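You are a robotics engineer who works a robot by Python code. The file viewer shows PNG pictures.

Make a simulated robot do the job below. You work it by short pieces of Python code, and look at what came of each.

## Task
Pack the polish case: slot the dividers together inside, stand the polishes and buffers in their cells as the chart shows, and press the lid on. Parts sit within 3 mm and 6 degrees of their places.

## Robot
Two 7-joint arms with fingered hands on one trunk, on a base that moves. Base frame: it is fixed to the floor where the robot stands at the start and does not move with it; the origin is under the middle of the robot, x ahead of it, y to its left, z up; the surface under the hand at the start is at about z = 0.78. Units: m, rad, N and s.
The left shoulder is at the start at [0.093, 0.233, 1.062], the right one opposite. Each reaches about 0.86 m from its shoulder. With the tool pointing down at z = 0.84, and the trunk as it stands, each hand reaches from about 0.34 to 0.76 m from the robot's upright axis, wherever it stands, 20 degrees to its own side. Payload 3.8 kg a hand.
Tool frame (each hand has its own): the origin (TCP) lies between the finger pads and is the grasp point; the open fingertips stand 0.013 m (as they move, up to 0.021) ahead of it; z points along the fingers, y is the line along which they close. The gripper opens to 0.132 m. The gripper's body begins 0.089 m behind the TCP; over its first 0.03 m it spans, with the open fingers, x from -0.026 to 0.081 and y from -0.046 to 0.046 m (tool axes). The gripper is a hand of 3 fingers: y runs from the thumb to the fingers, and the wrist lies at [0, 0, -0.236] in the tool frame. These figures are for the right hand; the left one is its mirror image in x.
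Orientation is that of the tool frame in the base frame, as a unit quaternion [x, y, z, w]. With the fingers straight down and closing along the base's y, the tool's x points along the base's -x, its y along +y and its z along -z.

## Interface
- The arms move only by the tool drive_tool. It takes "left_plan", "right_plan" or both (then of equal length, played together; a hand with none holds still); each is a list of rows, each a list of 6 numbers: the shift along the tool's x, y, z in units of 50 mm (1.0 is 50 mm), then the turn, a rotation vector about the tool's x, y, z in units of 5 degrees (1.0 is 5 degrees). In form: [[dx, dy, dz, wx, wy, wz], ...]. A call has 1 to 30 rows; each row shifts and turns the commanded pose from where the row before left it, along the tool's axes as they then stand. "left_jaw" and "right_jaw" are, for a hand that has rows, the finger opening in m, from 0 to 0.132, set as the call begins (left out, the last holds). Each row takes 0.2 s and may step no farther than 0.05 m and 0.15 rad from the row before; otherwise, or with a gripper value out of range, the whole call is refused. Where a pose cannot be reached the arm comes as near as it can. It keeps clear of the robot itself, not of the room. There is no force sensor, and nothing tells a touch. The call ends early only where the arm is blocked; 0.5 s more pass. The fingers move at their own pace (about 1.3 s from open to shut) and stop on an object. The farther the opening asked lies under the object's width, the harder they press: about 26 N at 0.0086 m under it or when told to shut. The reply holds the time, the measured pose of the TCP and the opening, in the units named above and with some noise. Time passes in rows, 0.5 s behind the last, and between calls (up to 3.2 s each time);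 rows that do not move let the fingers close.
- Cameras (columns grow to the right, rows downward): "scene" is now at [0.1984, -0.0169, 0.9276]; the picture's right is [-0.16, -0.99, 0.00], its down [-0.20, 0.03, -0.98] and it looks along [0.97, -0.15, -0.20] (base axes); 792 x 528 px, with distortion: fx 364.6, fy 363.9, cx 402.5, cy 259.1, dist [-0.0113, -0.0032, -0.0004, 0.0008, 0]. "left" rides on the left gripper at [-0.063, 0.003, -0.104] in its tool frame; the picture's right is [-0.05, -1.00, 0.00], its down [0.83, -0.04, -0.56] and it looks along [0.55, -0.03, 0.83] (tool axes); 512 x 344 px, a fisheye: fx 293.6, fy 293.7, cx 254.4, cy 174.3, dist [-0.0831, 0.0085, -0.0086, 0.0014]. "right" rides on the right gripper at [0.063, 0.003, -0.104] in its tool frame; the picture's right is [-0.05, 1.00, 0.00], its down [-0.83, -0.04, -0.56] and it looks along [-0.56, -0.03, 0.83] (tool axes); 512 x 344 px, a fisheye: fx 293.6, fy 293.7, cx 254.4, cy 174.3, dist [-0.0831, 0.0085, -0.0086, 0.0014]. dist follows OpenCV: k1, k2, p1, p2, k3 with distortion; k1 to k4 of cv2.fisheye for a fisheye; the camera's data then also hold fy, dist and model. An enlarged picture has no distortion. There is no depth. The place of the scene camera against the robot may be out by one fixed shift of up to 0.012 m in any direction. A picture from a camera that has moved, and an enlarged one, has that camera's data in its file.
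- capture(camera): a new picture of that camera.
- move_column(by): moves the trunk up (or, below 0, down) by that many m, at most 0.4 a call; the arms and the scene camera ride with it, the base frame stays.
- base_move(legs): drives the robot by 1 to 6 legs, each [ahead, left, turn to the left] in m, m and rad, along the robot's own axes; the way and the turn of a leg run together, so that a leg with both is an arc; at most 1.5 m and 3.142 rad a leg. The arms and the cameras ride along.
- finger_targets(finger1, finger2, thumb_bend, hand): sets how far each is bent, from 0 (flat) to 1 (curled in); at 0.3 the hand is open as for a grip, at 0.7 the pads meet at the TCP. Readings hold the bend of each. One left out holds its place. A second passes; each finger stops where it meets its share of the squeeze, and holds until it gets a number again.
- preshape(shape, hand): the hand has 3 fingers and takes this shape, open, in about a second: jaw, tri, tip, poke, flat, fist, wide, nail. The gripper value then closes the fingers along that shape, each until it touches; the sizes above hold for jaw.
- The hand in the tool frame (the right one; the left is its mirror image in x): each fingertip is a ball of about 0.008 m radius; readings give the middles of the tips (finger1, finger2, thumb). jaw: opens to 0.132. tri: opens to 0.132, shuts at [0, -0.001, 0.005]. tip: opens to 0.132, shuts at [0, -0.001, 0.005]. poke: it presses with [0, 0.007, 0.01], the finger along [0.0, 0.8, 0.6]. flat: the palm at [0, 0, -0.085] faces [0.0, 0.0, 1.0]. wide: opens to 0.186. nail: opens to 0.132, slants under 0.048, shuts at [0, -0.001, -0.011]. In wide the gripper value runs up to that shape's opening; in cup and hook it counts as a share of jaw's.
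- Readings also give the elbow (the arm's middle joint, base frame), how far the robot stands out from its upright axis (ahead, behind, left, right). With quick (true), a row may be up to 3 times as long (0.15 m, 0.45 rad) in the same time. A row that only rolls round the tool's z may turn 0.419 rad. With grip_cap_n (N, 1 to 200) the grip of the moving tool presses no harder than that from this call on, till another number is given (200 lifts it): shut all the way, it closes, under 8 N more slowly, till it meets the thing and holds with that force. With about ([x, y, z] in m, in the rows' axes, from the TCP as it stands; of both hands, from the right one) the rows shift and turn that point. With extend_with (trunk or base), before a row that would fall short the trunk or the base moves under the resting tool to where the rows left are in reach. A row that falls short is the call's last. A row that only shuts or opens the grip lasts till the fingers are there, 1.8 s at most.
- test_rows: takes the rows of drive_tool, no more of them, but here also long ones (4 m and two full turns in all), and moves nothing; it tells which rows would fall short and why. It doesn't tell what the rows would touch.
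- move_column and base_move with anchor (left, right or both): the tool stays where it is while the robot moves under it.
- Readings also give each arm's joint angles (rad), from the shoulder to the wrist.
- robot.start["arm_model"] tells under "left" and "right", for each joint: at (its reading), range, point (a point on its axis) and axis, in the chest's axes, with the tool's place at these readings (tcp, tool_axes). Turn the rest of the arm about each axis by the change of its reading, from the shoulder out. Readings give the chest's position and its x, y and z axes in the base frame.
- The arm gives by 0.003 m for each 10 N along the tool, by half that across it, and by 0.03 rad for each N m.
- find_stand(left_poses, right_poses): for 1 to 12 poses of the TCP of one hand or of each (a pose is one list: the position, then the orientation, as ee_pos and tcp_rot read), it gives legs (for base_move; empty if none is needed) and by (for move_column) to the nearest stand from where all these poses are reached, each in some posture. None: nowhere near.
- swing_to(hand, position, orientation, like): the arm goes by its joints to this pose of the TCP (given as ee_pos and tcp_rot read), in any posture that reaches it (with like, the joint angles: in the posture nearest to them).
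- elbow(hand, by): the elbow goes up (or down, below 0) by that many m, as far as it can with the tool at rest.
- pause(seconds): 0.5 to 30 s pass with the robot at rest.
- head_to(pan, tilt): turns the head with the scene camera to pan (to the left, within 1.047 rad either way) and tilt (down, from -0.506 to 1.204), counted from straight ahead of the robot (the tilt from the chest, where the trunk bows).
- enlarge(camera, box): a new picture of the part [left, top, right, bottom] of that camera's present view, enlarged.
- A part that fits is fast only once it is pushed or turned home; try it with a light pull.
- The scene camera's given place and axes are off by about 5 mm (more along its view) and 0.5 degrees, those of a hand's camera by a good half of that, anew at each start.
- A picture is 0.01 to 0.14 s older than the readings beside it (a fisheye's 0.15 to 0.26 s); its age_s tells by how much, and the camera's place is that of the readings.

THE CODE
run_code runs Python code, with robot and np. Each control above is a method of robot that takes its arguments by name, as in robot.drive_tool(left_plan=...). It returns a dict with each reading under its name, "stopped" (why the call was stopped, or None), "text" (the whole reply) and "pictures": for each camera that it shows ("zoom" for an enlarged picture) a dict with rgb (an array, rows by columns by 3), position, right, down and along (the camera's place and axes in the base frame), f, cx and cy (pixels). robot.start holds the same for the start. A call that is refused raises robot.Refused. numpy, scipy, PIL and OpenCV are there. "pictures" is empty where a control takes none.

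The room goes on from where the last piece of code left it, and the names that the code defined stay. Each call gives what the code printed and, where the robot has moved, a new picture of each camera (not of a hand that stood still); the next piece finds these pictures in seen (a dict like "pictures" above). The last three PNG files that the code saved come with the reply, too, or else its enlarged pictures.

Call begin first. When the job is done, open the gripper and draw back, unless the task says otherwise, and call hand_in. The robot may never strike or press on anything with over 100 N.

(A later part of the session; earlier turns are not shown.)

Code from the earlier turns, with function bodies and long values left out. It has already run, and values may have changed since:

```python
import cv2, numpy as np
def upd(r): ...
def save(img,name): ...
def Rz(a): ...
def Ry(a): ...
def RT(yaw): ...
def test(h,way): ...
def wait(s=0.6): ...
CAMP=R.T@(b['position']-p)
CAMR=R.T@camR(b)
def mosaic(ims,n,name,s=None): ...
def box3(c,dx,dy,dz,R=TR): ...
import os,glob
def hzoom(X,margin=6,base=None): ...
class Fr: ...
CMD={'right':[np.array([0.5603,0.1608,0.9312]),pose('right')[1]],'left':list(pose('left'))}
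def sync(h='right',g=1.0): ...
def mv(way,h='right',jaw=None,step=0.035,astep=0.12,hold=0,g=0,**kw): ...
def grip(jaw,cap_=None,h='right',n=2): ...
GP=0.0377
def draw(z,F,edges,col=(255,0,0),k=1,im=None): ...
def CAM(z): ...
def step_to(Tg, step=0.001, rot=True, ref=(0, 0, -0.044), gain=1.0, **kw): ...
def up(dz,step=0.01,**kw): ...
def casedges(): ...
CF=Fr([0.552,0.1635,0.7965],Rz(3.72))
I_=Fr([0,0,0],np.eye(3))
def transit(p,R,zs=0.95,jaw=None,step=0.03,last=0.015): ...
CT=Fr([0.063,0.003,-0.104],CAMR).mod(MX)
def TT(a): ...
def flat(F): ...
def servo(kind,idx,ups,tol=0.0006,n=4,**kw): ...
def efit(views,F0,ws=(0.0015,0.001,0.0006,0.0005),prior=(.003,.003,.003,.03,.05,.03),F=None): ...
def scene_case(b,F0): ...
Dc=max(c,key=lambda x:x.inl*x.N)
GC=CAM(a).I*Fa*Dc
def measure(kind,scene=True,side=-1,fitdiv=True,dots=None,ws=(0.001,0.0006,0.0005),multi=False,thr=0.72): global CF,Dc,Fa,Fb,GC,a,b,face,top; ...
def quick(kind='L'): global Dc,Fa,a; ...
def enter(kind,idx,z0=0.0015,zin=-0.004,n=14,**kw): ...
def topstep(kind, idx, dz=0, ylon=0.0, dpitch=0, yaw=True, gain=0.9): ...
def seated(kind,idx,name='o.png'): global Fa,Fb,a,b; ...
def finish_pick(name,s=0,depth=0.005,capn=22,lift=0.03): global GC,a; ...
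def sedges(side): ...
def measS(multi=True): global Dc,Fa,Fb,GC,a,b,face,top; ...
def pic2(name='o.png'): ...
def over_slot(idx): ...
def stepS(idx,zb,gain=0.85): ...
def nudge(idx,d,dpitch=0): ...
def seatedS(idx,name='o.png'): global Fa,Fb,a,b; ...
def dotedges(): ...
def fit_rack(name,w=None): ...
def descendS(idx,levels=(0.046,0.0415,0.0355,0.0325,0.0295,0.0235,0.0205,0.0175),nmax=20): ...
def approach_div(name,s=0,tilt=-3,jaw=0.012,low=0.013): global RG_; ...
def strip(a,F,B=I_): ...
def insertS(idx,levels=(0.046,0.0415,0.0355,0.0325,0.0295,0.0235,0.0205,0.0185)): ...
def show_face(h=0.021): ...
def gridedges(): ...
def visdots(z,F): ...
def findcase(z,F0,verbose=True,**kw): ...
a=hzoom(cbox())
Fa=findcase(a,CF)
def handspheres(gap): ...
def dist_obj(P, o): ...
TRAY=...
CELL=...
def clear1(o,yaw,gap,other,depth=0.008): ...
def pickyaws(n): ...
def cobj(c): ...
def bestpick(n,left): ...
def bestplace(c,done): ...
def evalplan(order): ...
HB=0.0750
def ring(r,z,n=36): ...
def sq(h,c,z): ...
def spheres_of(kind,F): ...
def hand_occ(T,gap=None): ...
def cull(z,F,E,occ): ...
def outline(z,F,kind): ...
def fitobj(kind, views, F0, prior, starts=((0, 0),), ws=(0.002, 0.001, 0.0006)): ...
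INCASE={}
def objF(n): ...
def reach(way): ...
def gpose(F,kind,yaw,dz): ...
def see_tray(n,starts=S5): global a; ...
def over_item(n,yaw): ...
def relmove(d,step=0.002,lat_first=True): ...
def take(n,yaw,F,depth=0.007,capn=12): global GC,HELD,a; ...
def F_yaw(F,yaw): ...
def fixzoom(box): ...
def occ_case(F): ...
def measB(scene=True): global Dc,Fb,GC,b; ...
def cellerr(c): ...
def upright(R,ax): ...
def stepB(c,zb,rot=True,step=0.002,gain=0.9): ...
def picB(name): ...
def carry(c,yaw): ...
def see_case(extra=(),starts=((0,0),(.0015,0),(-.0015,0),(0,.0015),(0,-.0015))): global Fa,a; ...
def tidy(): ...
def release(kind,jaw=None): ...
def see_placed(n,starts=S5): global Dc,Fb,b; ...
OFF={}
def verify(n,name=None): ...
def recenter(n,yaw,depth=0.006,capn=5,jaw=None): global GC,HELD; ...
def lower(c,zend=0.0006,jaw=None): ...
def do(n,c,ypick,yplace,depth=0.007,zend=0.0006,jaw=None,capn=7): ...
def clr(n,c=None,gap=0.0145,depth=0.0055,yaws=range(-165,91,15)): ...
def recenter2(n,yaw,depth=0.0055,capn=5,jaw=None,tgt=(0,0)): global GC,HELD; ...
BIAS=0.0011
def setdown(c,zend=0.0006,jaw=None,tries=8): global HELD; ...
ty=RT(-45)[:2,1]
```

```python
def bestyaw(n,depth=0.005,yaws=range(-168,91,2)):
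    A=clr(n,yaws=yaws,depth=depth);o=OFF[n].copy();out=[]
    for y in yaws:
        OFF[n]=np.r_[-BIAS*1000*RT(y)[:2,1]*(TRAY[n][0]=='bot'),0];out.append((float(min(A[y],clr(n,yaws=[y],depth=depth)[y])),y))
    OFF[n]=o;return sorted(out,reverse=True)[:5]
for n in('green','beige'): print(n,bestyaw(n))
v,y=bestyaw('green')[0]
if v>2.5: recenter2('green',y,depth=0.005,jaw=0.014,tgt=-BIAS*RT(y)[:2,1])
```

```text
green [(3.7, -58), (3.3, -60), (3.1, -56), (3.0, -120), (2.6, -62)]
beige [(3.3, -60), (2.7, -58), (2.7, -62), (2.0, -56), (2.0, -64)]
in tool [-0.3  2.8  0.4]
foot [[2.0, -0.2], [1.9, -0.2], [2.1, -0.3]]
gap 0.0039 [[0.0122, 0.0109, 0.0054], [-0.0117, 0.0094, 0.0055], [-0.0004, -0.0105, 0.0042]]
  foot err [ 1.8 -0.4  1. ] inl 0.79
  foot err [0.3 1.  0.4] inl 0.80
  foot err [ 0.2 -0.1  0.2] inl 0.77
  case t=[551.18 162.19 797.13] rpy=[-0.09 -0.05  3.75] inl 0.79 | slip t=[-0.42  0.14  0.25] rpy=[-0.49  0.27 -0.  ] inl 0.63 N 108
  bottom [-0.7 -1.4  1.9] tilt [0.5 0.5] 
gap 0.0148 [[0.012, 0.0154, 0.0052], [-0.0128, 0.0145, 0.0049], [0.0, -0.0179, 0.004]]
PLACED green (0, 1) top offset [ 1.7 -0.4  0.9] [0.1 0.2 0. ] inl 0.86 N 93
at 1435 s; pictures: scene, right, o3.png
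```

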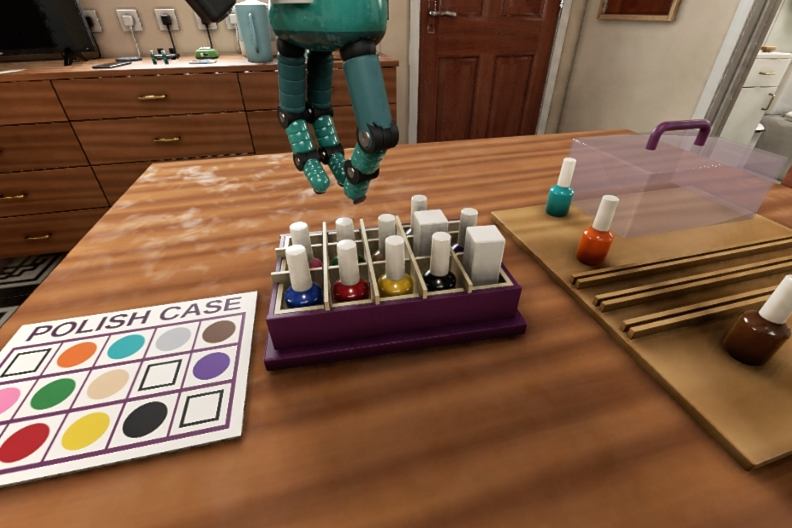

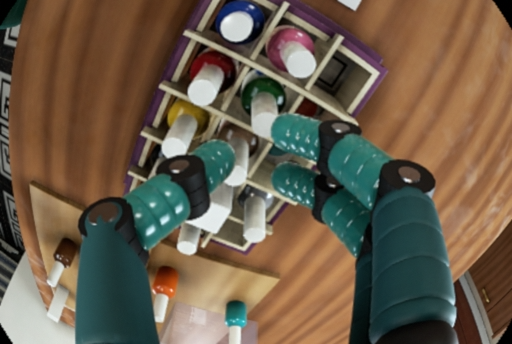

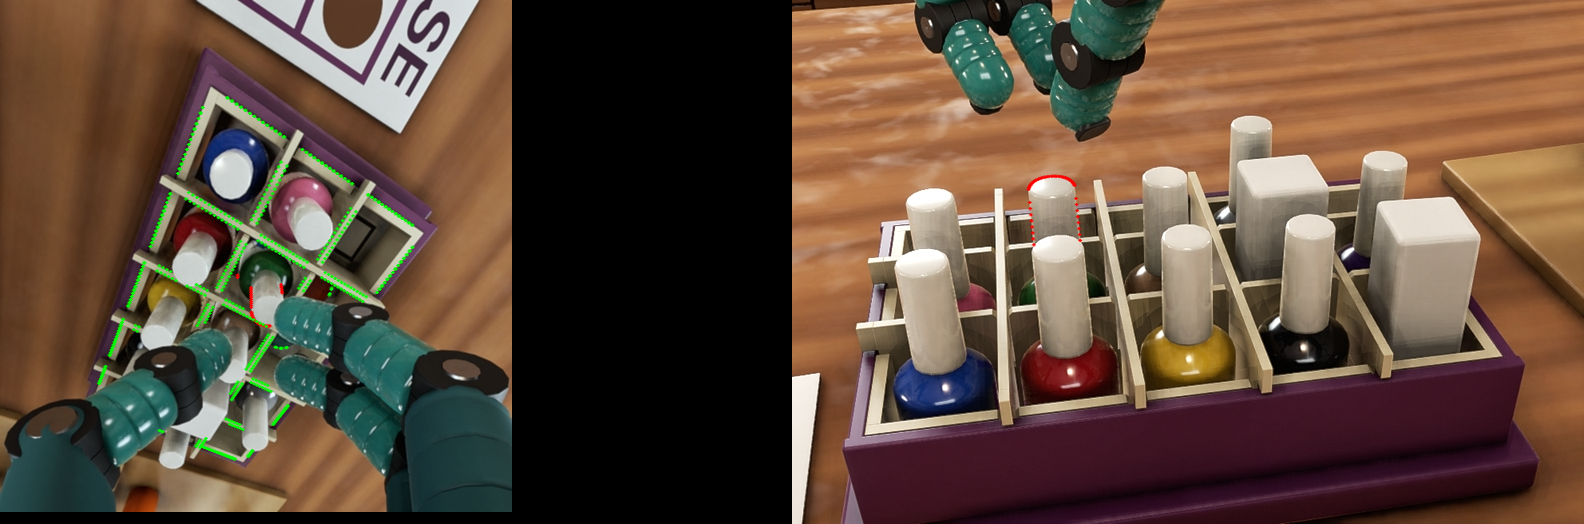

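```python
def top(c): return sorted([(float(v),y) for y,v in c.items()],reverse=True)[:6]
Y=range(-168,91,3)
print('teal',top(clr('teal',(1,0),yaws=Y)))
print('brown',top(clr('brown',(1,-2),yaws=Y)))
print('orange',top(clr('orange',(1,1),yaws=Y)))
print('bright',clr('bright',(1,2),gap=0.031,depth=0.008,yaws=(-180,-90,0,90)))
p,R=gpose(objF('teal'),'bot',-56.3,0.045);c=CMD['right']
print(test('right',[([c[0][0],c[0][1],0.93],c[1]),([p[0],p[1],0.93],R),(p-[0,0,0.05],R),([p[0],p[1],0.965],R)])[:400])
import itertools
sv=dict(INCASE);so=dict(OFF)
Y=range(-168,91,6)
for order in itertools.permutations(['teal','orange','bright']):
    res_=[]
    for n in order:
        c=CELL.get(n,(1,2))
        res_.append((n,top(clr(n,c,yaws=Y) if n!='bright' else clr(n,c,gap=0.031,depth=0.007,yaws=(-90,0,90)))[0]))
        INCASE[n]=c;OFF[n]=np.zeros(3)
    for n in order: del INCASE[n];del OFF[n]
    print(res_)
assert INCASE==sv
```

```text
teal [(5.0, -54), (4.5, -51), (4.5, -57), (4.4, -36), (4.2, -33), (4.1, -39)]
brown [(4.8, -57), (4.8, -150), (4.6, -60), (4.5, -120), (4.1, -147), (3.8, -54)]
orange [(16.1, -162), (15.7, -159), (15.5, -15), (15.1, -165), (14.9, -18), (14.8, -156)]
bright {-180: np.float64(7.9), -90: np.float64(-7.4), 0: np.float64(18.6), 90: np.float64(-4.0)}
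every row is in reach
right fingertips at the last pose, as now bent (base frame): [[0.7, -0.067, 0.961], [0.713, -0.087, 0.961], [0.68, -0.095, 0.962]]
[('teal', (5.0, -54)), ('orange', (9.0, -42)), ('bright', (-3.8, 90))]
[('teal', (5.0, -54)), ('bright', (18.6, 0)), ('orange', (3.5, -120))]
[('orange', (16.1, -162)), ('teal', (3.4, -60)), ('bright', (-3.8, 90))]
[('orange', (16.1, -162)), ('bright', (-3.8, 90)), ('teal', (3.4, -60))]
[('bright', (18.6, 0)), ('teal', (5.0, -54)), ('orange', (3.5, -120))]
[('bright', (18.6, 0)), ('orange', (4.0, -126)), ('teal', (3.4, -60))]
at 1435 s; pictures: scene
```

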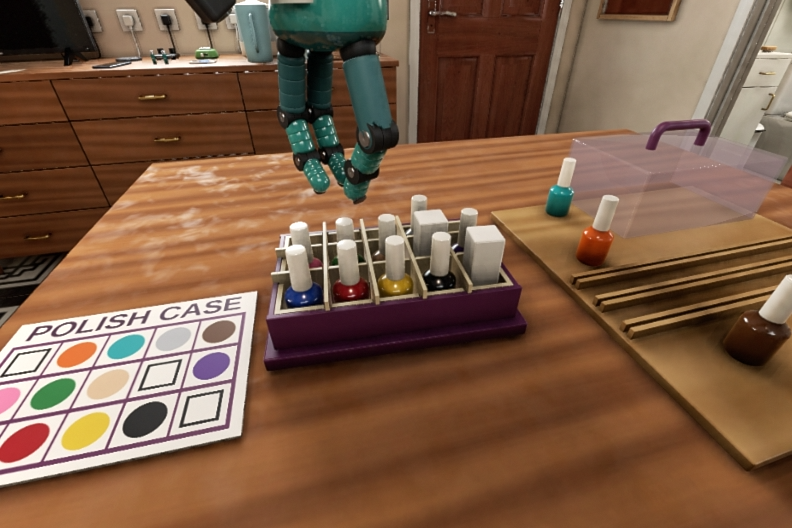

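```python
upd(robot.head_to(pan=-0.5,tilt=0.5))
F=over_item('teal',-56.3);print(F.inl)
lid=('lid',0.699,-0.229,0.876,7.2)
print([ (y,round(1000*clear1(TRAY['teal'],y,0.02,lid),1),round(1000*clear1(TRAY['teal'],y,0.02,TRAY['orange']),1)) for y in (-86,-71,-56.3,-41)])
save(draw(a,F,F.V[0][2]),'o.png')
```

```text
teal seen t=[696.01 -83.   865.77] rpy=[-0.  0. -0.] shift [1.2 0.1 0.8] inl 0.98 N 128
0.984375
[(-86, np.float64(15.9), np.float64(62.1)), (-71, np.float64(21.1), np.float64(68.2)), (-56.3, np.float64(13.8), np.float64(76.8)), (-41, np.float64(6.3), np.float64(86.3))]
at 1442 s; pictures: scene, right, o.png
```

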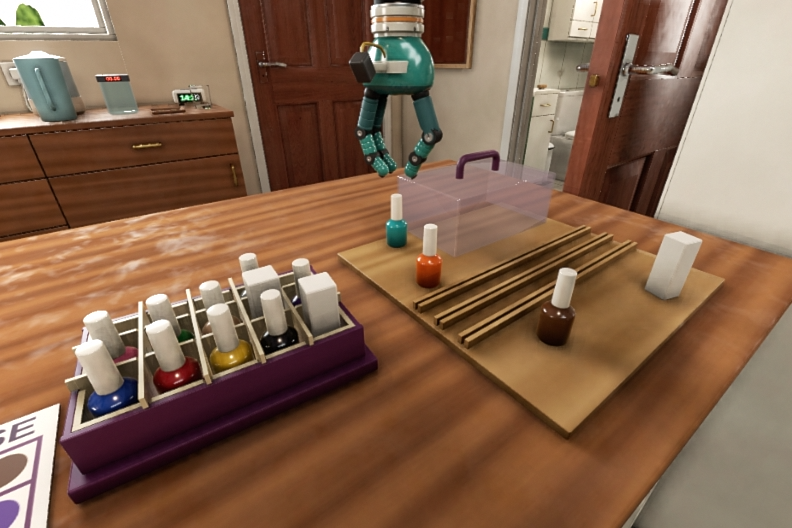

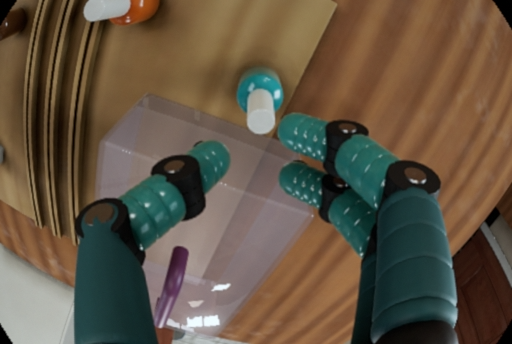

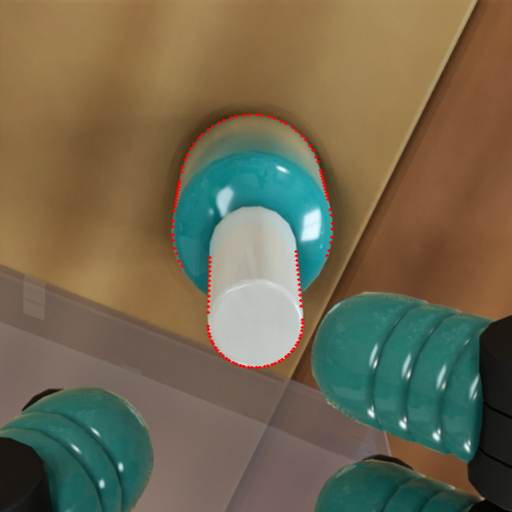

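```python
os.remove('o.png');do('teal',(1,0),-71,-54,depth=0.0055,zend=0.0012,jaw=0.0145);tidy()
```

```text
teal seen t=[696.56 -83.5  866.09] rpy=[-0. -0.  0.] shift [ 0.5 -0.5  1.1] inl 0.98 N 130
teal seen t=[695.25 -83.57 865.64] rpy=[-0.  0.  0.] shift [-1.3 -0.1  0.6] inl 0.92 N 124
   in tool [-0.6  1.8 19. ]
teal seen t=[696.38 -83.72 864.75] rpy=[-0. -0.  0.] shift [ 1.1 -0.1 -0.2] inl 0.97 N 120
   in tool [0.4 1.3 0.9]
teal seen t=[696.25 -82.89 866.19] rpy=[-0. -0.  0.] shift [-0.1  0.8  1.2] inl 0.97 N 112
   in tool [ 0.2  2.5 -1.1]
gap 0.0059 [[0.0121, 0.0132, 0.0044], [-0.0112, 0.0114, 0.0049], [0.0006, -0.0102, 0.0041]]
held t=[ 0.12  4.05 -1.77] rpy=[179.18  -2.31 108.74] inl 0.97 N 94 gap 0.007
  case t=[551.38 164.41 796.12] rpy=[ 0.02 -0.01  3.82] inl 0.59 | slip t=[-0.54  0.55  0.84] rpy=[ 0.12 -1.22 -0.  ] inl 0.68 N 187
  bottom [ 5.   4.1 67.1] tilt [-1.5 -0.7] 
  case t=[551.77 163.75 796.56] rpy=[ 0.01 -0.03  3.79] inl 0.64 | slip t=[-0.02  0.02  0.  ] rpy=[-0.03 -0.14  0.  ] inl 0.79 N 169
  bottom [ 1.8 -0.8 48.5] tilt [-0.3  0.1] 
  bottom [ 1.8 -0.8 48.5] tilt [-0.3  0.1] 
  case t=[552.61 163.2  796.73] rpy=[-0.  -0.   3.8] inl 0.64 | slip t=[ 0.04 -0.05 -0.14] rpy=[0.06 0.08 0.  ] inl 0.77 N 168
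  bottom [-0.8 -0.2 46.5] tilt [-0.1  0.1] 
  case t=[552.1  163.19 795.95] rpy=[ 0.01 -0.02  3.81] inl 0.68 | slip t=[-0.01 -0.01  0.06] rpy=[ 0.03 -0.03 -0.  ] inl 0.84 N 165
  bottom [ 1.1 -0.3 40.3] tilt [-0.2  0.2] 
  case t=[552.43 161.81 796.44] rpy=[ 0.   -0.05  3.71] inl 0.63 | slip t=[-0.03  0.08  0.09] rpy=[-0.04  0.03 -0.  ] inl 0.78 N 160
  bottom [ 0.1 -0.4 29.5] tilt [-0.3  0.2] 
  case t=[552.13 163.27 797.01] rpy=[-0.07 -0.05  3.73] inl 0.80 | slip t=[ 0.02 -0.09 -0.12] rpy=[-0.07 -0.16  0.  ] inl 0.65 N 133
  bottom [-0.4  2.4 11.2] tilt [-0.4  0.2] 
  case t=[551.86 163.91 796.71] rpy=[-0.01 -0.04  3.66] inl 0.84 | slip t=[-0.01 -0.06  0.05] rpy=[1.11 0.16 0.  ] inl 0.65 N 123
  bottom [0.5 0.8 2.8] tilt [ 0.1 -0.9] 
  bottom [1.4 1.4 2.8] tilt [ 0.1 -0.9] 
  case t=[550.99 163.37 796.22] rpy=[-0.03 -0.03  3.74] inl 0.84 | slip t=[ 0.25  0.22 -0.15] rpy=[-1.18 -0.1   0.  ] inl 0.67 N 122
  bottom [ 1.7 -1.7  1.3] tilt [-0.4  0.2] 
  case t=[552.9  163.25 796.53] rpy=[-0.03 -0.03  3.72] inl 0.84 | slip t=[ 0.01 -0.05 -0.16] rpy=[-0.03 -0.06  0.  ] inl 0.65 N 113
  bottom [ 0.  -0.5  1.2] tilt [-0.4  0.2] 
gap 0.0136 [[0.0118, 0.0149, 0.0054], [-0.0111, 0.0164, 0.0048], [0.0001, -0.0164, 0.0051]]
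PLACED teal (1, 0) top offset [-1.7 -0.7  1. ] [0.3 0.  0. ] inl 0.82 N 95
at 1488 s; pictures: scene, right, o3.png
```

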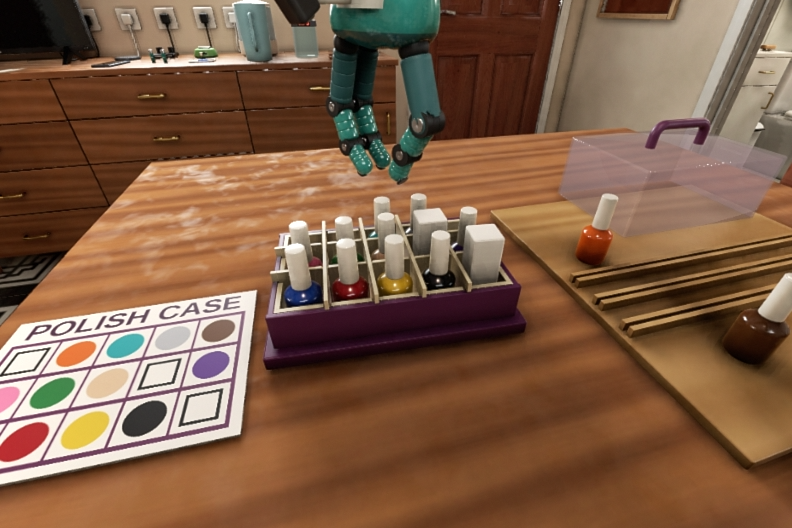

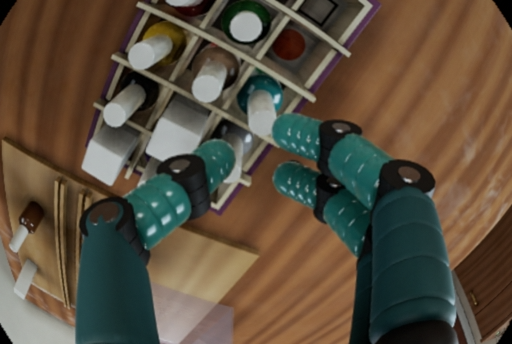

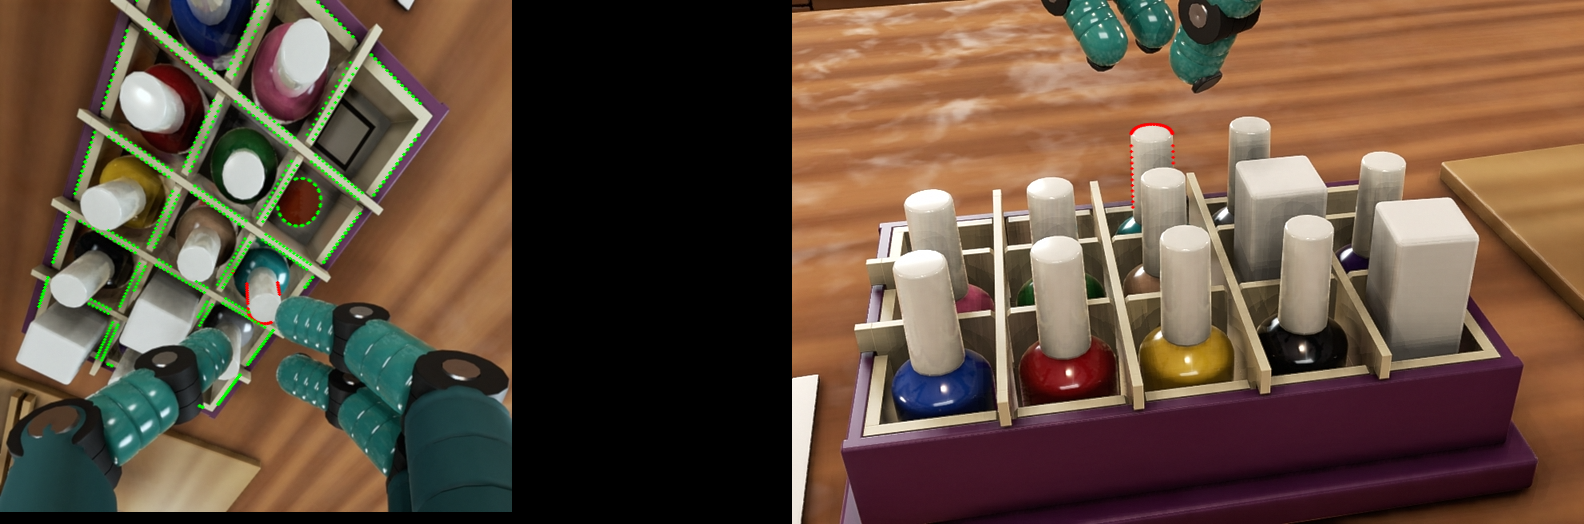

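```python
BIAS=0.0006
print(top(clr('brown',(1,-2),yaws=range(-168,91,3))))
do('brown',(1,-2),-41.3,-58,depth=0.0055,zend=0.0012,jaw=0.0145);tidy()
```

```text
[(4.8, -57), (4.8, -150), (4.6, -60), (4.5, -120), (4.1, -147), (3.8, -54)]
brown seen t=[ 434.89 -119.62  865.24] rpy=[-0. -0.  0.] shift [-0.7 -1.6  0.2] inl 0.96 N 128
brown seen t=[ 436.82 -120.06  866.46] rpy=[ 0. -0.  0.] shift [ 1.9 -0.4  1.5] inl 0.91 N 116
   in tool [-0.6  2.9 17.2]
brown seen t=[ 436.65 -120.25  866.09] rpy=[-0. -0.  0.] shift [-0.2 -0.2  1.1] inl 0.89 N 120
   in tool [-0.3  1.9  3.1]
brown seen t=[ 437.07 -120.01  865.48] rpy=[ 0. -0.  0.] shift [0.4 0.2 0.5] inl 0.89 N 110
   in tool [ 0.2  4.3 -1.6]
brown seen t=[ 435.61 -118.92  865.53] rpy=[ 0. -0.  0.] shift [-1.5  1.1  0.5] inl 0.91 N 116
   in tool [ 0.   2.2 -1.4]
gap 0.0049 [[0.0116, 0.0102, 0.006], [-0.012, 0.0094, 0.0051], [-0.0004, -0.0116, 0.0036]]
held t=[-0.95  2.34 -0.45] rpy=[-179.42   -2.23  138.48] inl 0.85 N 88 gap 0.0046
  case t=[552.27 163.69 796.2 ] rpy=[ 0.05 -0.01  3.78] inl 0.76 | slip t=[-0.76  0.88  1.43] rpy=[-2.05 -0.64  0.01] inl 0.63 N 178
  bottom [-0.7 -2.3 66.3] tilt [-0.3  2.2] 
  case t=[550.88 163.98 797.68] rpy=[ 0.05 -0.03  3.74] inl 0.76 | slip t=[-0.1   0.13  0.14] rpy=[-0.26 -0.03  0.  ] inl 0.77 N 151
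  bottom [-0.6  0.1 49.1] tilt [0.2 0.2] 
  bottom [-0.6  0.1 49.1] tilt [0.2 0.2] 
  case t=[552.41 163.14 795.34] rpy=[ 0.05 -0.02  3.82] inl 0.74 | slip t=[ 0.06 -0.21  0.18] rpy=[1.48 0.67 0.01] inl 0.81 N 154
  bottom [-0.2  1.6 46.4] tilt [ 0.5 -1.4] 
  case t=[553.2  163.42 795.37] rpy=[ 0.05 -0.02  3.72] inl 0.71 | slip t=[0.52 0.43 0.05] rpy=[-1.36  0.73 -0.01] inl 0.64 N 146
  bottom [-0.7 -0.8 46.2] tilt [1.  1.1] 
  case t=[552.16 163.63 795.9 ] rpy=[ 0.04 -0.02  3.65] inl 0.76 | slip t=[-0.04  0.07  0.08] rpy=[-0.31  0.73 -0.  ] inl 0.78 N 153
  bottom [-2.  -0.4 46.2] tilt [1.  0.4] 
  case t=[551.37 163.8  796.56] rpy=[ 0.04 -0.02  3.83] inl 0.73 | slip t=[-0.   -0.06 -0.05] rpy=[-0.02 -0.16  0.  ] inl 0.81 N 150
  bottom [ 0.9 -0.4 47.1] tilt [-0.1  0.2] 
  case t=[552.16 162.91 795.85] rpy=[ 0.05 -0.01  3.8 ] inl 0.75 | slip t=[-0.11  0.1   0.16] rpy=[-0.1  -0.13  0.  ] inl 0.78 N 150
  bottom [-0.6 -0.  40.4] tilt [-0.1  0.2] 
  case t=[551.49 163.28 795.34] rpy=[ 0.03 -0.01  3.75] inl 0.76 | slip t=[-0.54 -0.53 -0.45] rpy=[ 0.13 -1.38 -0.  ] inl 0.73 N 128
  bottom [ 0.7 -0.5 28.4] tilt [-1.5  0.6] 
  case t=[552.57 163.85 796.29] rpy=[ 0.04 -0.02  3.7 ] inl 0.72 | slip t=[ 0.02 -0.03  0.07] rpy=[0.7  0.82 0.01] inl 0.74 N 119
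  bottom [ 0.1  1.3 10.4] tilt [-1.  -0.4] 
  case t=[551.88 163.43 796.27] rpy=[ 0.03 -0.01  3.82] inl 0.81 | slip t=[0.12 0.08 0.07] rpy=[-0.04  0.3  -0.  ] inl 0.74 N 119
  bottom [-0.1  0.3  4. ] tilt [-0.7 -0.4] 
  bottom [0.4 0.6 4. ] tilt [-0.7 -0.4] 
  case t=[552.37 163.01 796.35] rpy=[ 0.03 -0.02  3.68] inl 0.76 | slip t=[ 0.22 -0.04  0.07] rpy=[ 0.16 -0.06 -0.  ] inl 0.75 N 110
  bottom [-0.2  0.7  1.2] tilt [-0.9 -0.6] 
gap 0.0126 [[0.0124, 0.0135, 0.0049], [-0.0119, 0.0137, 0.0059], [-0.0001, -0.0146, 0.0037]]
PLACED brown (1, -2) top offset [-0.1 -0.2  1. ] [0.3 0.1 0. ] inl 0.93 N 96
at 1540 s; pictures: scene, right, o3.png
```

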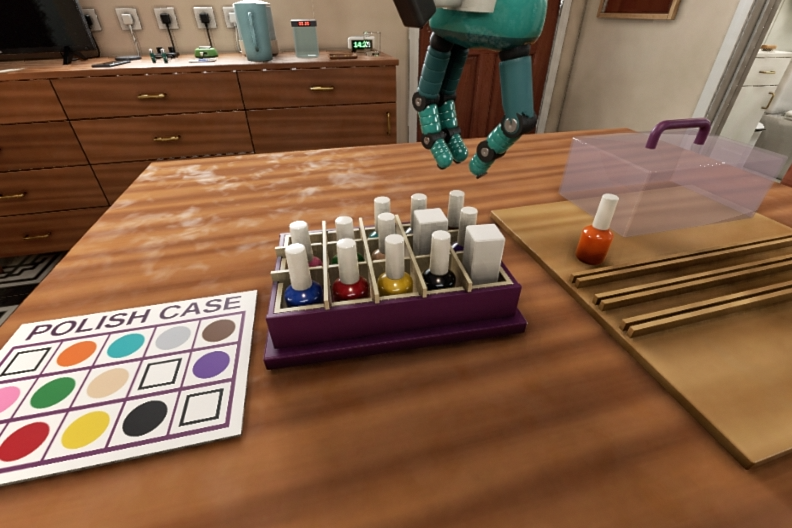

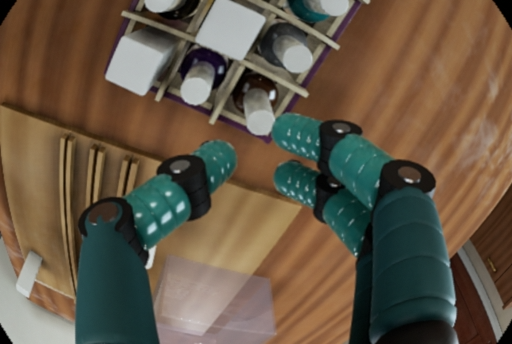

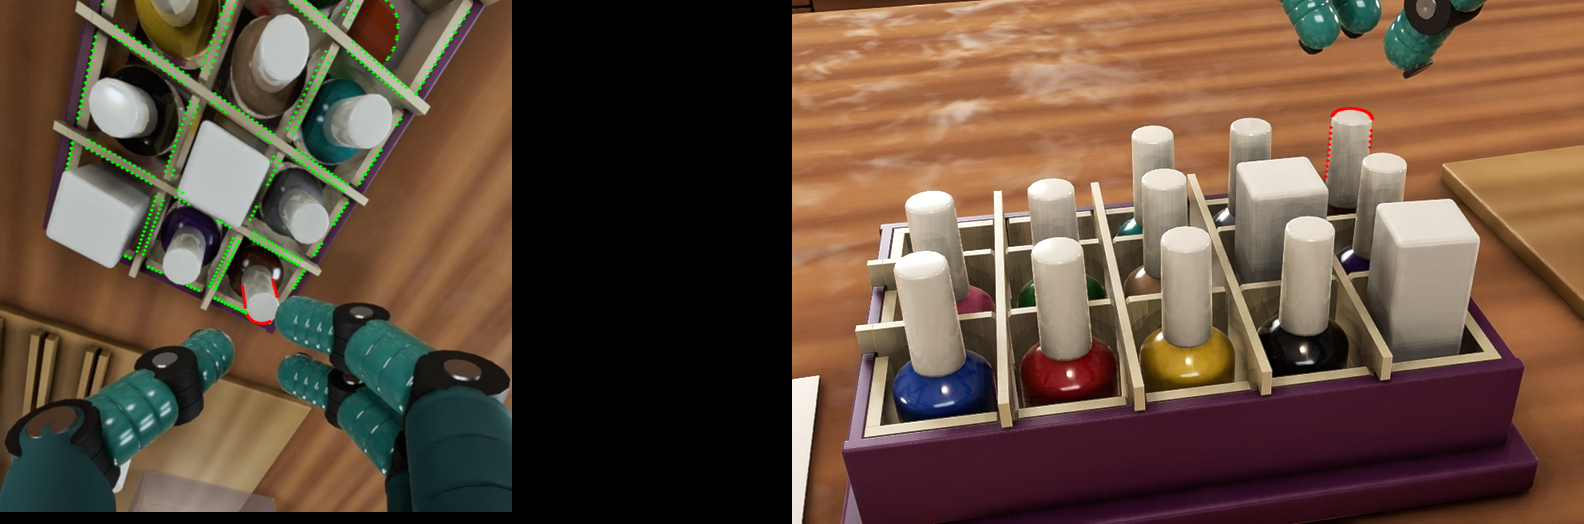

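```python
do('bright',(1,2),-8,0,depth=0.008,zend=0);tidy()
```

```text
bright seen t=[ 426.84 -294.87  867.18] rpy=[-0.   -0.   80.77] shift [-0.1  0.4  2.2] inl 0.98 N 96
bright seen t=[ 428.78 -295.4   866.85] rpy=[-0.    0.   80.77] shift [ 1.9 -0.5  1.8] inl 0.91 N 100
   in tool [ 1.2  0.7 14.1]
bright seen t=[ 428.65 -295.51  866.5 ] rpy=[-0.    0.   80.52] shift [-0.1 -0.1  1.5] inl 0.92 N 100
   in tool [-0.2 -0.2  0.7]
bright seen t=[ 426.95 -296.56  866.7 ] rpy=[-0.    0.   80.85] shift [-1.7 -1.   1.7] inl 0.88 N 100
   in tool [-0.3 -0.2 -3.3]
gap 0.0225 [[0.012, 0.0196, 0.0048], [-0.0117, 0.0189, 0.0053], [-0.0006, -0.019, 0.0045]]
held t=[ 0.33 -0.05 -4.02] rpy=[179.35  -0.41  91.82] inl 0.92 N 90 gap 0.0225
  case t=[551.27 163.72 796.18] rpy=[-0.02 -0.    3.75] inl 0.72 | slip t=[ 0.   -0.06 -0.  ] rpy=[ 0.02  0.43 -0.88] inl 0.68 N 167
  bottom [-0.1  0.8 68.7] tilt [ 0.2 -0.1] yaw -1.0
  case t=[552.06 163.42 796.3 ] rpy=[-0.02  0.    3.72] inl 0.71 | slip t=[ 0.02 -0.53 -0.71] rpy=[ 0.29 -0.07 -0.05] inl 0.68 N 163
  bottom [-1.8  1.1 48.3] tilt [ 0.5 -0.2] yaw -0.0
  bottom [-1.8  1.1 48.3] tilt [ 0.5 -0.2] yaw -0.0
  case t=[551.12 163.18 796.54] rpy=[-0.05 -0.    3.73] inl 0.74 | slip t=[-0.14  0.86  1.17] rpy=[-0.48 -0.09 -0.45] inl 0.75 N 154
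  bottom [-0.5 -0.3 47.4] tilt [-0.5 -0.1] yaw -0.5
  case t=[551.77 163.48 796.28] rpy=[-0.05 -0.03  3.73] inl 0.74 | slip t=[ 0.07 -0.16 -0.25] rpy=[ 0.11  0.06 -0.1 ] inl 0.78 N 155
  bottom [ 0.5  1.  39.8] tilt [0.3 0.4] yaw -0.6
  case t=[552.29 162.75 795.95] rpy=[-0.02 -0.    3.74] inl 0.78 | slip t=[-0.05  0.08 -0.06] rpy=[-0.76 -0.19  0.42] inl 0.61 N 148
  bottom [-0.3 -1.4 28.6] tilt [-0.5  0.1] yaw 0.8
  case t=[552.   163.7  796.99] rpy=[-0.04 -0.02  3.66] inl 0.79 | slip t=[ 0.07 -0.39 -0.47] rpy=[0.43 0.16 0.13] inl 0.59 N 125
  bottom [ 1.3 -0.5 10.1] tilt [0.4 0.2] yaw -0.1
  case t=[551.43 163.85 795.58] rpy=[-0.05 -0.01  3.77] inl 0.80 | slip t=[-0.   -0.63 -0.64] rpy=[ 0.66 -0.05  0.32] inl 0.71 N 110
  bottom [-0.2  0.3  2.8] tilt [1.1 0.1] yaw 0.2
  bottom [-0.2  0.3  2.8] tilt [1.1 0.1] yaw 0.2
  case t=[551.72 162.64 796.84] rpy=[-0.05 -0.01  3.8 ] inl 0.80 | slip t=[ 0.24 -1.5  -0.94] rpy=[3.29 0.49 0.56] inl 0.71 N 95
  bottom [-3.8 -0.5 -0.4] tilt [3.1 0.7] yaw 0.8
  case t=[551.56 163.61 795.66] rpy=[-0.05 -0.01  3.74] inl 0.79 | slip t=[ 0.1  -0.29 -0.4 ] rpy=[0.07 0.61 0.77] inl 0.65 N 97
  bottom [-2.5 -0.7  0. ] tilt [3.2 1.3] yaw 1.6
  case t=[551.29 163.03 797.27] rpy=[-0.04 -0.    3.8 ] inl 0.84 | slip t=[ 0.09 -0.27  0.21] rpy=[ 2.07 -0.04 -0.6 ] inl 0.68 N 96
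  bottom [-3.2 -0.8  0. ] tilt [ 2.3 -0.1] yaw -0.5
  case t=[552.5  163.12 796.47] rpy=[-0.05 -0.02  3.75] inl 0.76 | slip t=[-0.6   0.22  0.37] rpy=[ 0.94 -1.35 -0.95] inl 0.69 N 101
  bottom [-1.9  1.7  1.1] tilt [ 0.6 -1.6] yaw -1.5
  case t=[550.91 163.14 797.14] rpy=[-0.05 -0.01  3.74] inl 0.79 | slip t=[-0.23 -0.16 -0.02] rpy=[ 1.12 -0.99  0.21] inl 0.73 N 93
  bottom [-1.3  0.6  0.7] tilt [ 1.3 -0.7] yaw 0.3
  case t=[551.68 162.92 797.88] rpy=[-0.04 -0.02  3.77] inl 0.83 | slip t=[ 0.04 -0.22 -0.21] rpy=[ 0.77  0.04 -0.02] inl 0.70 N 89
  bottom [-1.1 -0.2  0.5] tilt [0.7 0. ] yaw 0.3
  case t=[552.12 163.51 795.97] rpy=[-0.04 -0.03  3.78] inl 0.86 | slip t=[-0.04 -0.2   0.05] rpy=[ 0.66  0.36 -0.05] inl 0.73 N 95
  bottom [-0.7  0.2  0.2] tilt [1.3 0.4] yaw 0.2
gap 0.0308 [[0.0118, 0.0237, 0.0063], [-0.0124, 0.024, 0.0048], [0.0005, -0.0248, 0.0039]]
PLACED bright (1, 2) top offset [ 2.   0.4 -0.3] [-0.2 -0.  -2.3] inl 0.77 N 99
at 1599 s; pictures: scene, right, o3.png
```

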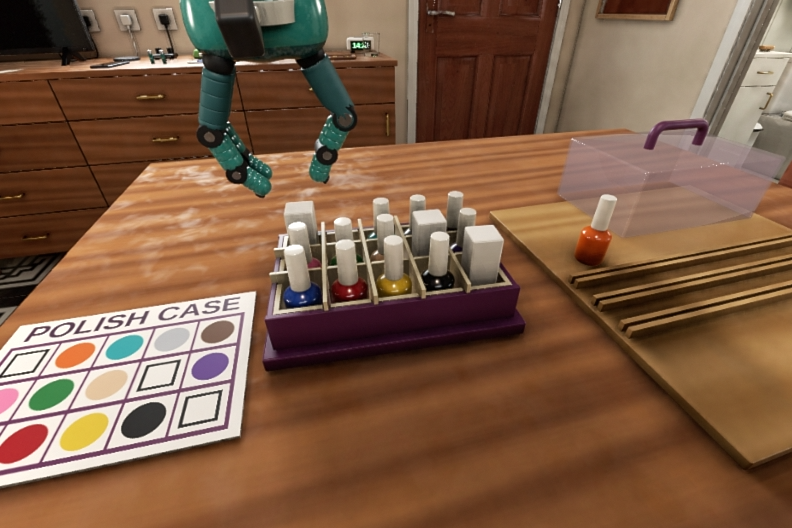

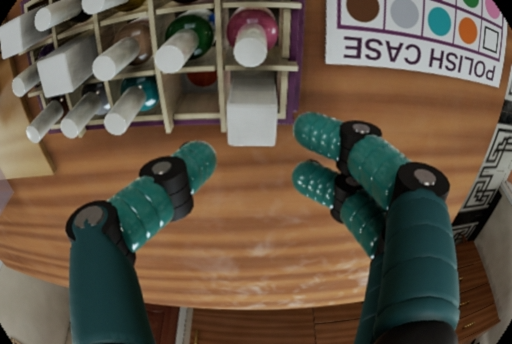

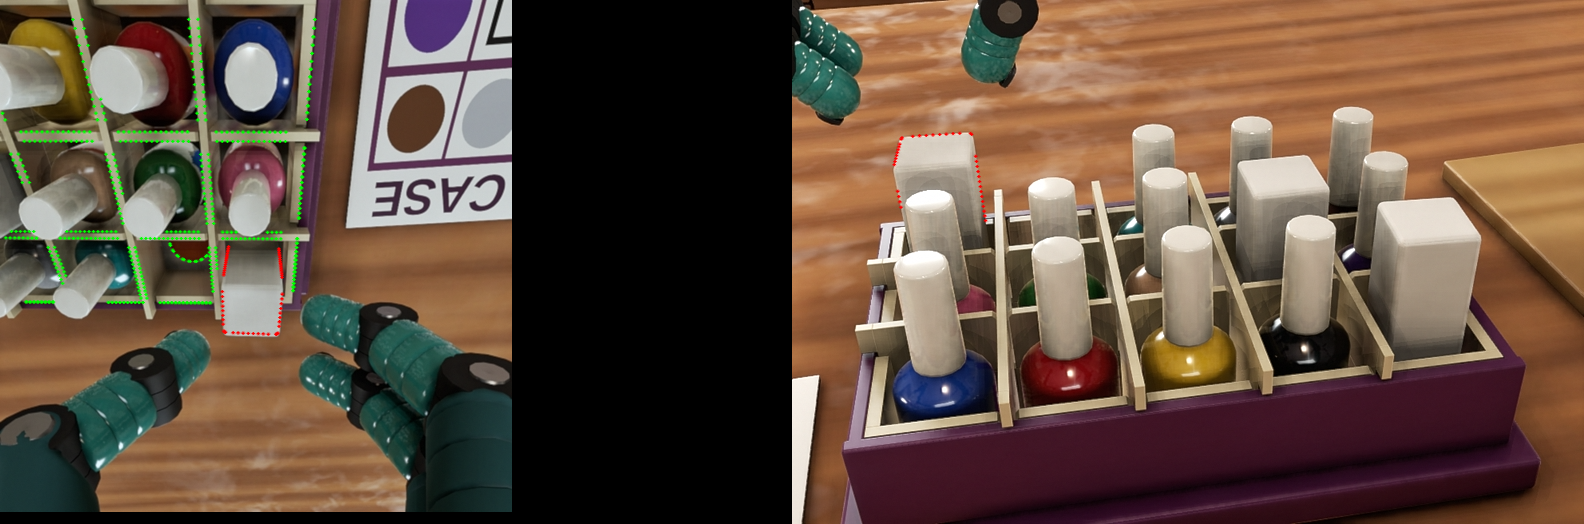

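```python
R=RT(3.7-90);transit(CF([GP,2*GP-0.01,HB+0.04]),R,zs=0.915,jaw=0.05);verify('bright','o3.png')
```

```text
PLACED bright (1, 2) top offset [ 2.9  0.5 -0.7] [-0.3 -0.1 -2.6] inl 0.78 N 94
at 1603 s; pictures: scene, right, o3.png
```

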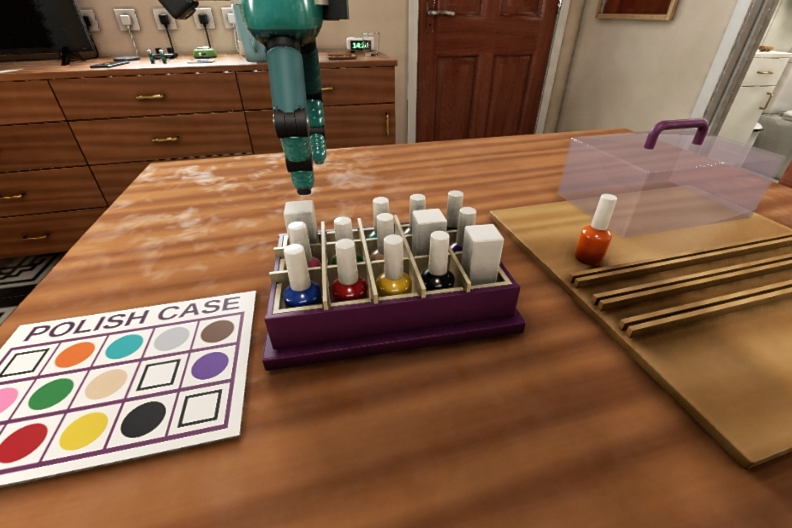

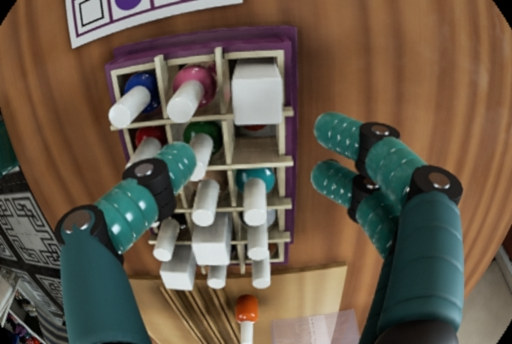

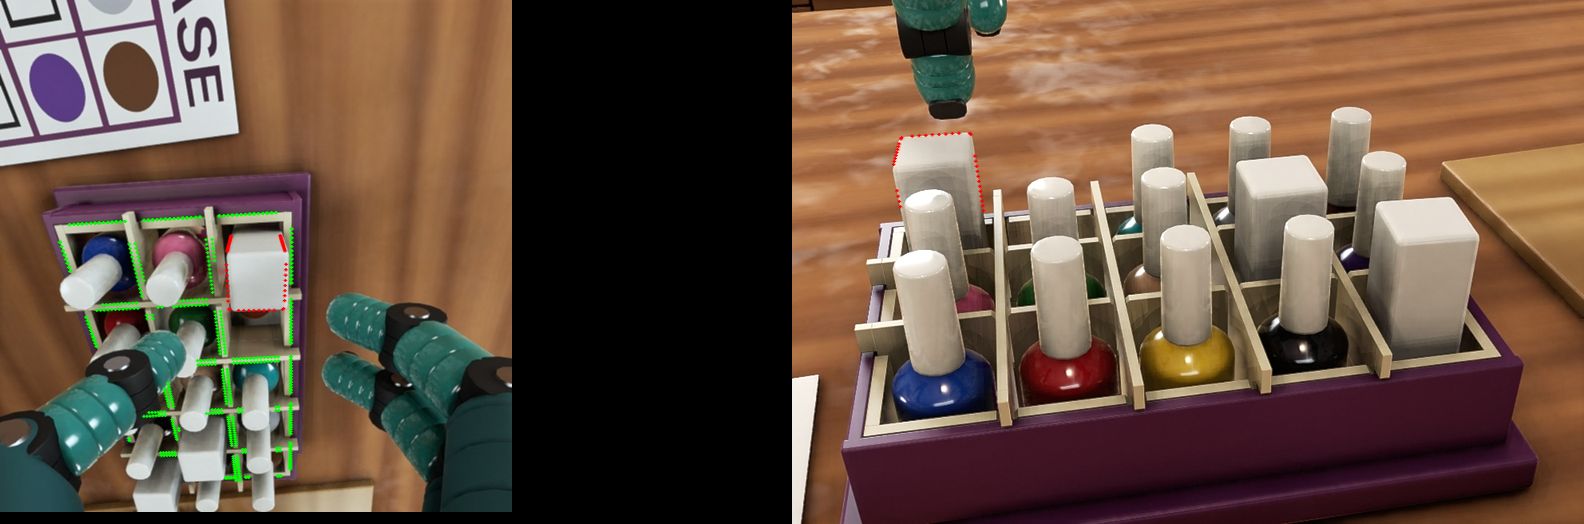

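```python
def shift_item(n,yaw,off,dyaw=0.0,depth=0.008,capn=6,jaw=None,tgt=(0,0)):
    """off: measured offset in m (case frame), dyaw: measured yaw in deg"""
    global GC,HELD
    c=INCASE[n];kind=TRAY[n][0];R=RT(3.7+yaw+dyaw);o=np.array([0,0.0026 if kind=='bot' else 0,0]);jaw=jaw or(0.0145 if kind=='bot' else 0.032)
    foot=np.array([c[0]*GP+off[0],c[1]*GP+off[1],0]);D=Fr(foot+[0,0,HB+(0.0008 if kind=='bot' else -0.0005)],Rz(dyaw))
    transit(CF(D.t+[0,0,0.03])-R@o,R,zs=0.91,jaw=jaw)
    for dz in(0.015,0.003,0):
        wait(0.7);see_case();relmove((Fa*D).t+[0,0,0.0047-depth+dz]-R@o-TT(a).t,0.002)
    for k in range(5):
        wait(0.7);see_case();g=TT(a).I*Fa*D;print('in tool',g)
        if np.abs(g.t[:2]-o[:2]).max()<0.0007 or k==4: break
        relmove(TT(a).R@np.r_[g.t[:2]-o[:2],0]*[1,1,0]*0.9,0.001,False)
    GC=CT.I*g;HELD=n;del INCASE[n]
    def look():
        wait(0.7);see_case([lambda a:spheres_of(kind,CAM(a)*GC)]);return Fa.I*CAM(a)
    grip(0.0,capn,n=5);C=look();fc=C.I(foot)
    up(0.002,0.001);goal=np.array([c[0]*GP+tgt[0],c[1]*GP+tgt[1],0.0005])
    if abs(dyaw)>0.8: cm=CMD['right'];mv([(cm[0],Rz(-dyaw)@cm[1])],astep=0.02)
    for k in range(10):
        C=look();e=C(fc)-goal;print('  foot err',(e*1000).round(1),'inl %.2f'%Fa.inl)
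        if np.linalg.norm(e[:2])<0.0005+0.00005*k and e[2]<0.0005: break
        if np.abs(e).max()>0.006: raise RuntimeError('check')
        if e[2]<-0.0005: fc=C.I(C(fc)*[1,1,0]);up(0.0012,0.001)
        relmove(-(Fa.R@e)*0.9,0.001)
    measB();cellerr(c)
    release(kind,jaw);INCASE[HELD]=c;HELD=None
    up(0.014,0.002);up(0.026,0.008);wait(0.5);sync();verify(n)
shift_item('bright',0,(0.0028,0.0005),-2.4)
R=RT(3.7-90);transit(CF([GP,2*GP-0.01,HB+0.04]),R,zs=0.915,jaw=0.05);verify('bright','o3.png')
```

```text
in tool t=[ 0.69  0.5  -3.65] rpy=[179.33   0.01 179.9 ]
gap 0.0225 [[0.0125, 0.0176, 0.0062], [-0.0119, 0.0199, 0.0046], [-0.0003, -0.0196, 0.004]]
  foot err [ 0.9 -0.3  1.1] inl 0.87
  foot err [ 1.1  0.7 -0. ] inl 0.85
  foot err [-0.1 -0.2 -0.1] inl 0.85
  case t=[552.53 162.5  796.1 ] rpy=[-0.05 -0.01  3.74] inl 0.84 | slip t=[ 1.31 -0.85 -0.48] rpy=[-0.07 -1.58  1.57] inl 0.68 N 103
  bottom [ 3.3 -0.9 -0.5] tilt [-1.6  0.1] yaw 1.4
gap 0.0308 [[0.0119, 0.0242, 0.0061], [-0.0124, 0.0232, 0.0054], [-0.0002, -0.0246, 0.004]]
PLACED bright (1, 2) top offset [-1.3 -1.2 -0.6] [-0.2  0.1  1.9] inl 0.67 N 94
PLACED bright (1, 2) top offset [-0.5 -1.1 -1. ] [-0.2 -0.1  1.5] inl 0.67 N 79
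at 1634 s; pictures: scene, o3.png
```

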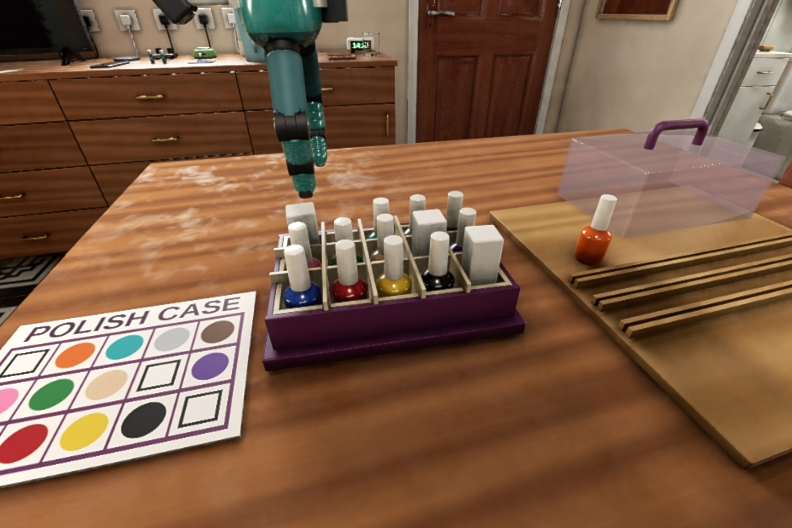

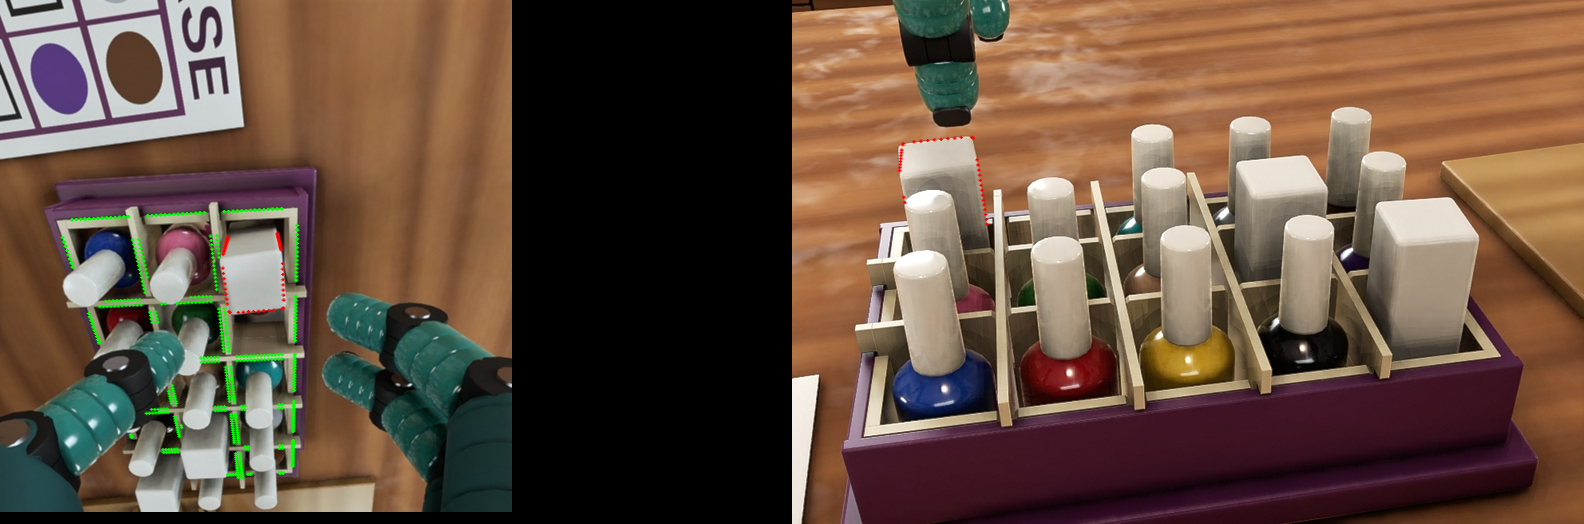

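```python
def topR(yaw,t=30): 
    R=RT(yaw)@Ry(t)
    if (R@CAMR)[2,2]>(RT(yaw)@Ry(-t)@CAMR)[2,2]: R=RT(yaw)@Ry(-t)
    return R
Rt=topR(3.7-90);print(Rt@CAMR[:,2],Rt[:,2])
def toppose(i,j,h=0.245): return CF([i*GP,j*GP,h])-Rt@CAMP
PTS=[(0.5,1.5),(-0.5,1.5),(-0.5,0.5),(0.5,0.5),(0.5,-0.5),(-0.5,-0.5),(-0.5,-1.5),(0.5,-1.5)]
c=CMD['right']
print(toppose(0,0));print(test('right',[([c[0][0],c[0][1],0.95],c[1])]+[(toppose(*q),Rt) for q in PTS])[:500])
```

```text
[-0.0259 -0.0675 -0.9974] [-0.0323  0.499  -0.866 ]
[0.5491 0.1608 0.9195]
every row is in reach
right fingertips at the last pose, as now bent (base frame): [[0.604, 0.122, 0.921], [0.605, 0.101, 0.909], [0.538, 0.107, 0.916]]
at 1634 s; pictures: scene
```

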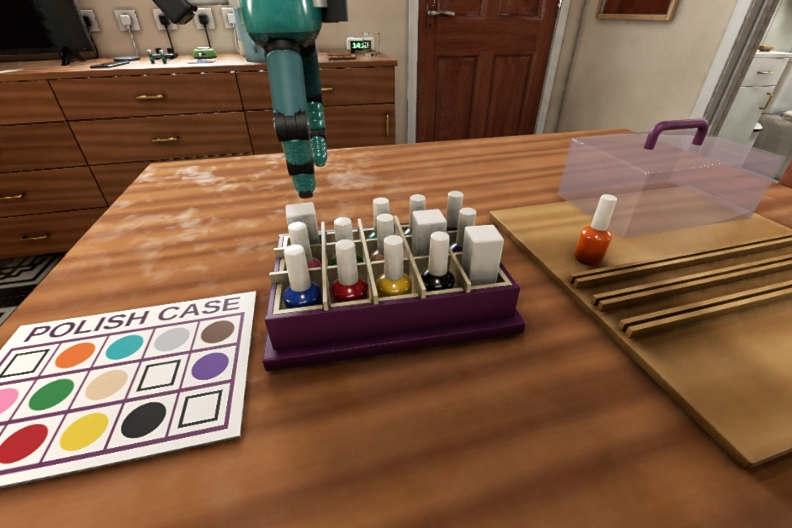

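```python
def topviews(pts=PTS):
    out=[];c=CMD['right']
    mv([([c[0][0],c[0][1],max(0.94,c[0][2])],c[1],0.015)],jaw=0.11)
    for k,q in enumerate(pts):
        p=toppose(*q)
        mv(([(p+[0,0,0.025],Rt,0.02)] if k==0 else [])+[(p,Rt,0.015)],astep=0.1);wait(0.8)
        z=hzoom(box3(CF([q[0]*GP,q[1]*GP,0.06]),0.052,0.052,0.016))
        occ=occ_case(CF)
        V=[(z,I_,[e for e in cull(z,CF,casedges()+gridedges(),occ)])]
        cs=[efit(V,CF.mod(np.array([dx,dy,0,0,0,0])),ws=(0.002,0.001,0.0006),prior=(.002,.002,.0015,.002,.002,.004)) for dx,dy in((0,0),(.0015,0),(-.0015,0),(0,.0015),(0,-.0015))]
        F=max(cs,key=lambda x:x.inl*x.N);F.V=V;out.append((q,z,F));print(q,F,'%.2f %d'%(F.inl,F.N))
    return out
TV=topviews()
mosaic([draw(z,F,F.V[0][2]) for q,z,F in TV],4,'o3.png')
```

```text
(0.5, 1.5) t=[552.47 162.35 796.11] rpy=[-0.26 -0.04  3.8 ] 0.86 389
(-0.5, 1.5) t=[550.64 162.63 795.81] rpy=[-0.35  0.08  3.72] 0.86 399
(-0.5, 0.5) t=[551.23 162.25 797.84] rpy=[-0.38 -0.18  3.81] 0.78 554
(0.5, 0.5) t=[552.65 162.16 795.37] rpy=[-0.35 -0.04  3.87] 0.71 524
(0.5, -0.5) t=[554.62 164.05 797.6 ] rpy=[ 0.37 -0.15  3.72] 0.81 524
(-0.5, -0.5) t=[551.13 163.1  795.92] rpy=[0.24 0.13 3.67] 0.85 531
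(-0.5, -1.5) t=[551.8  163.   796.76] rpy=[0.11 0.08 3.71] 0.93 400
(0.5, -1.5) t=[552.19 162.68 796.54] rpy=[0.19 0.04 3.8 ] 0.82 407
at 1651 s; pictures: scene, right
```

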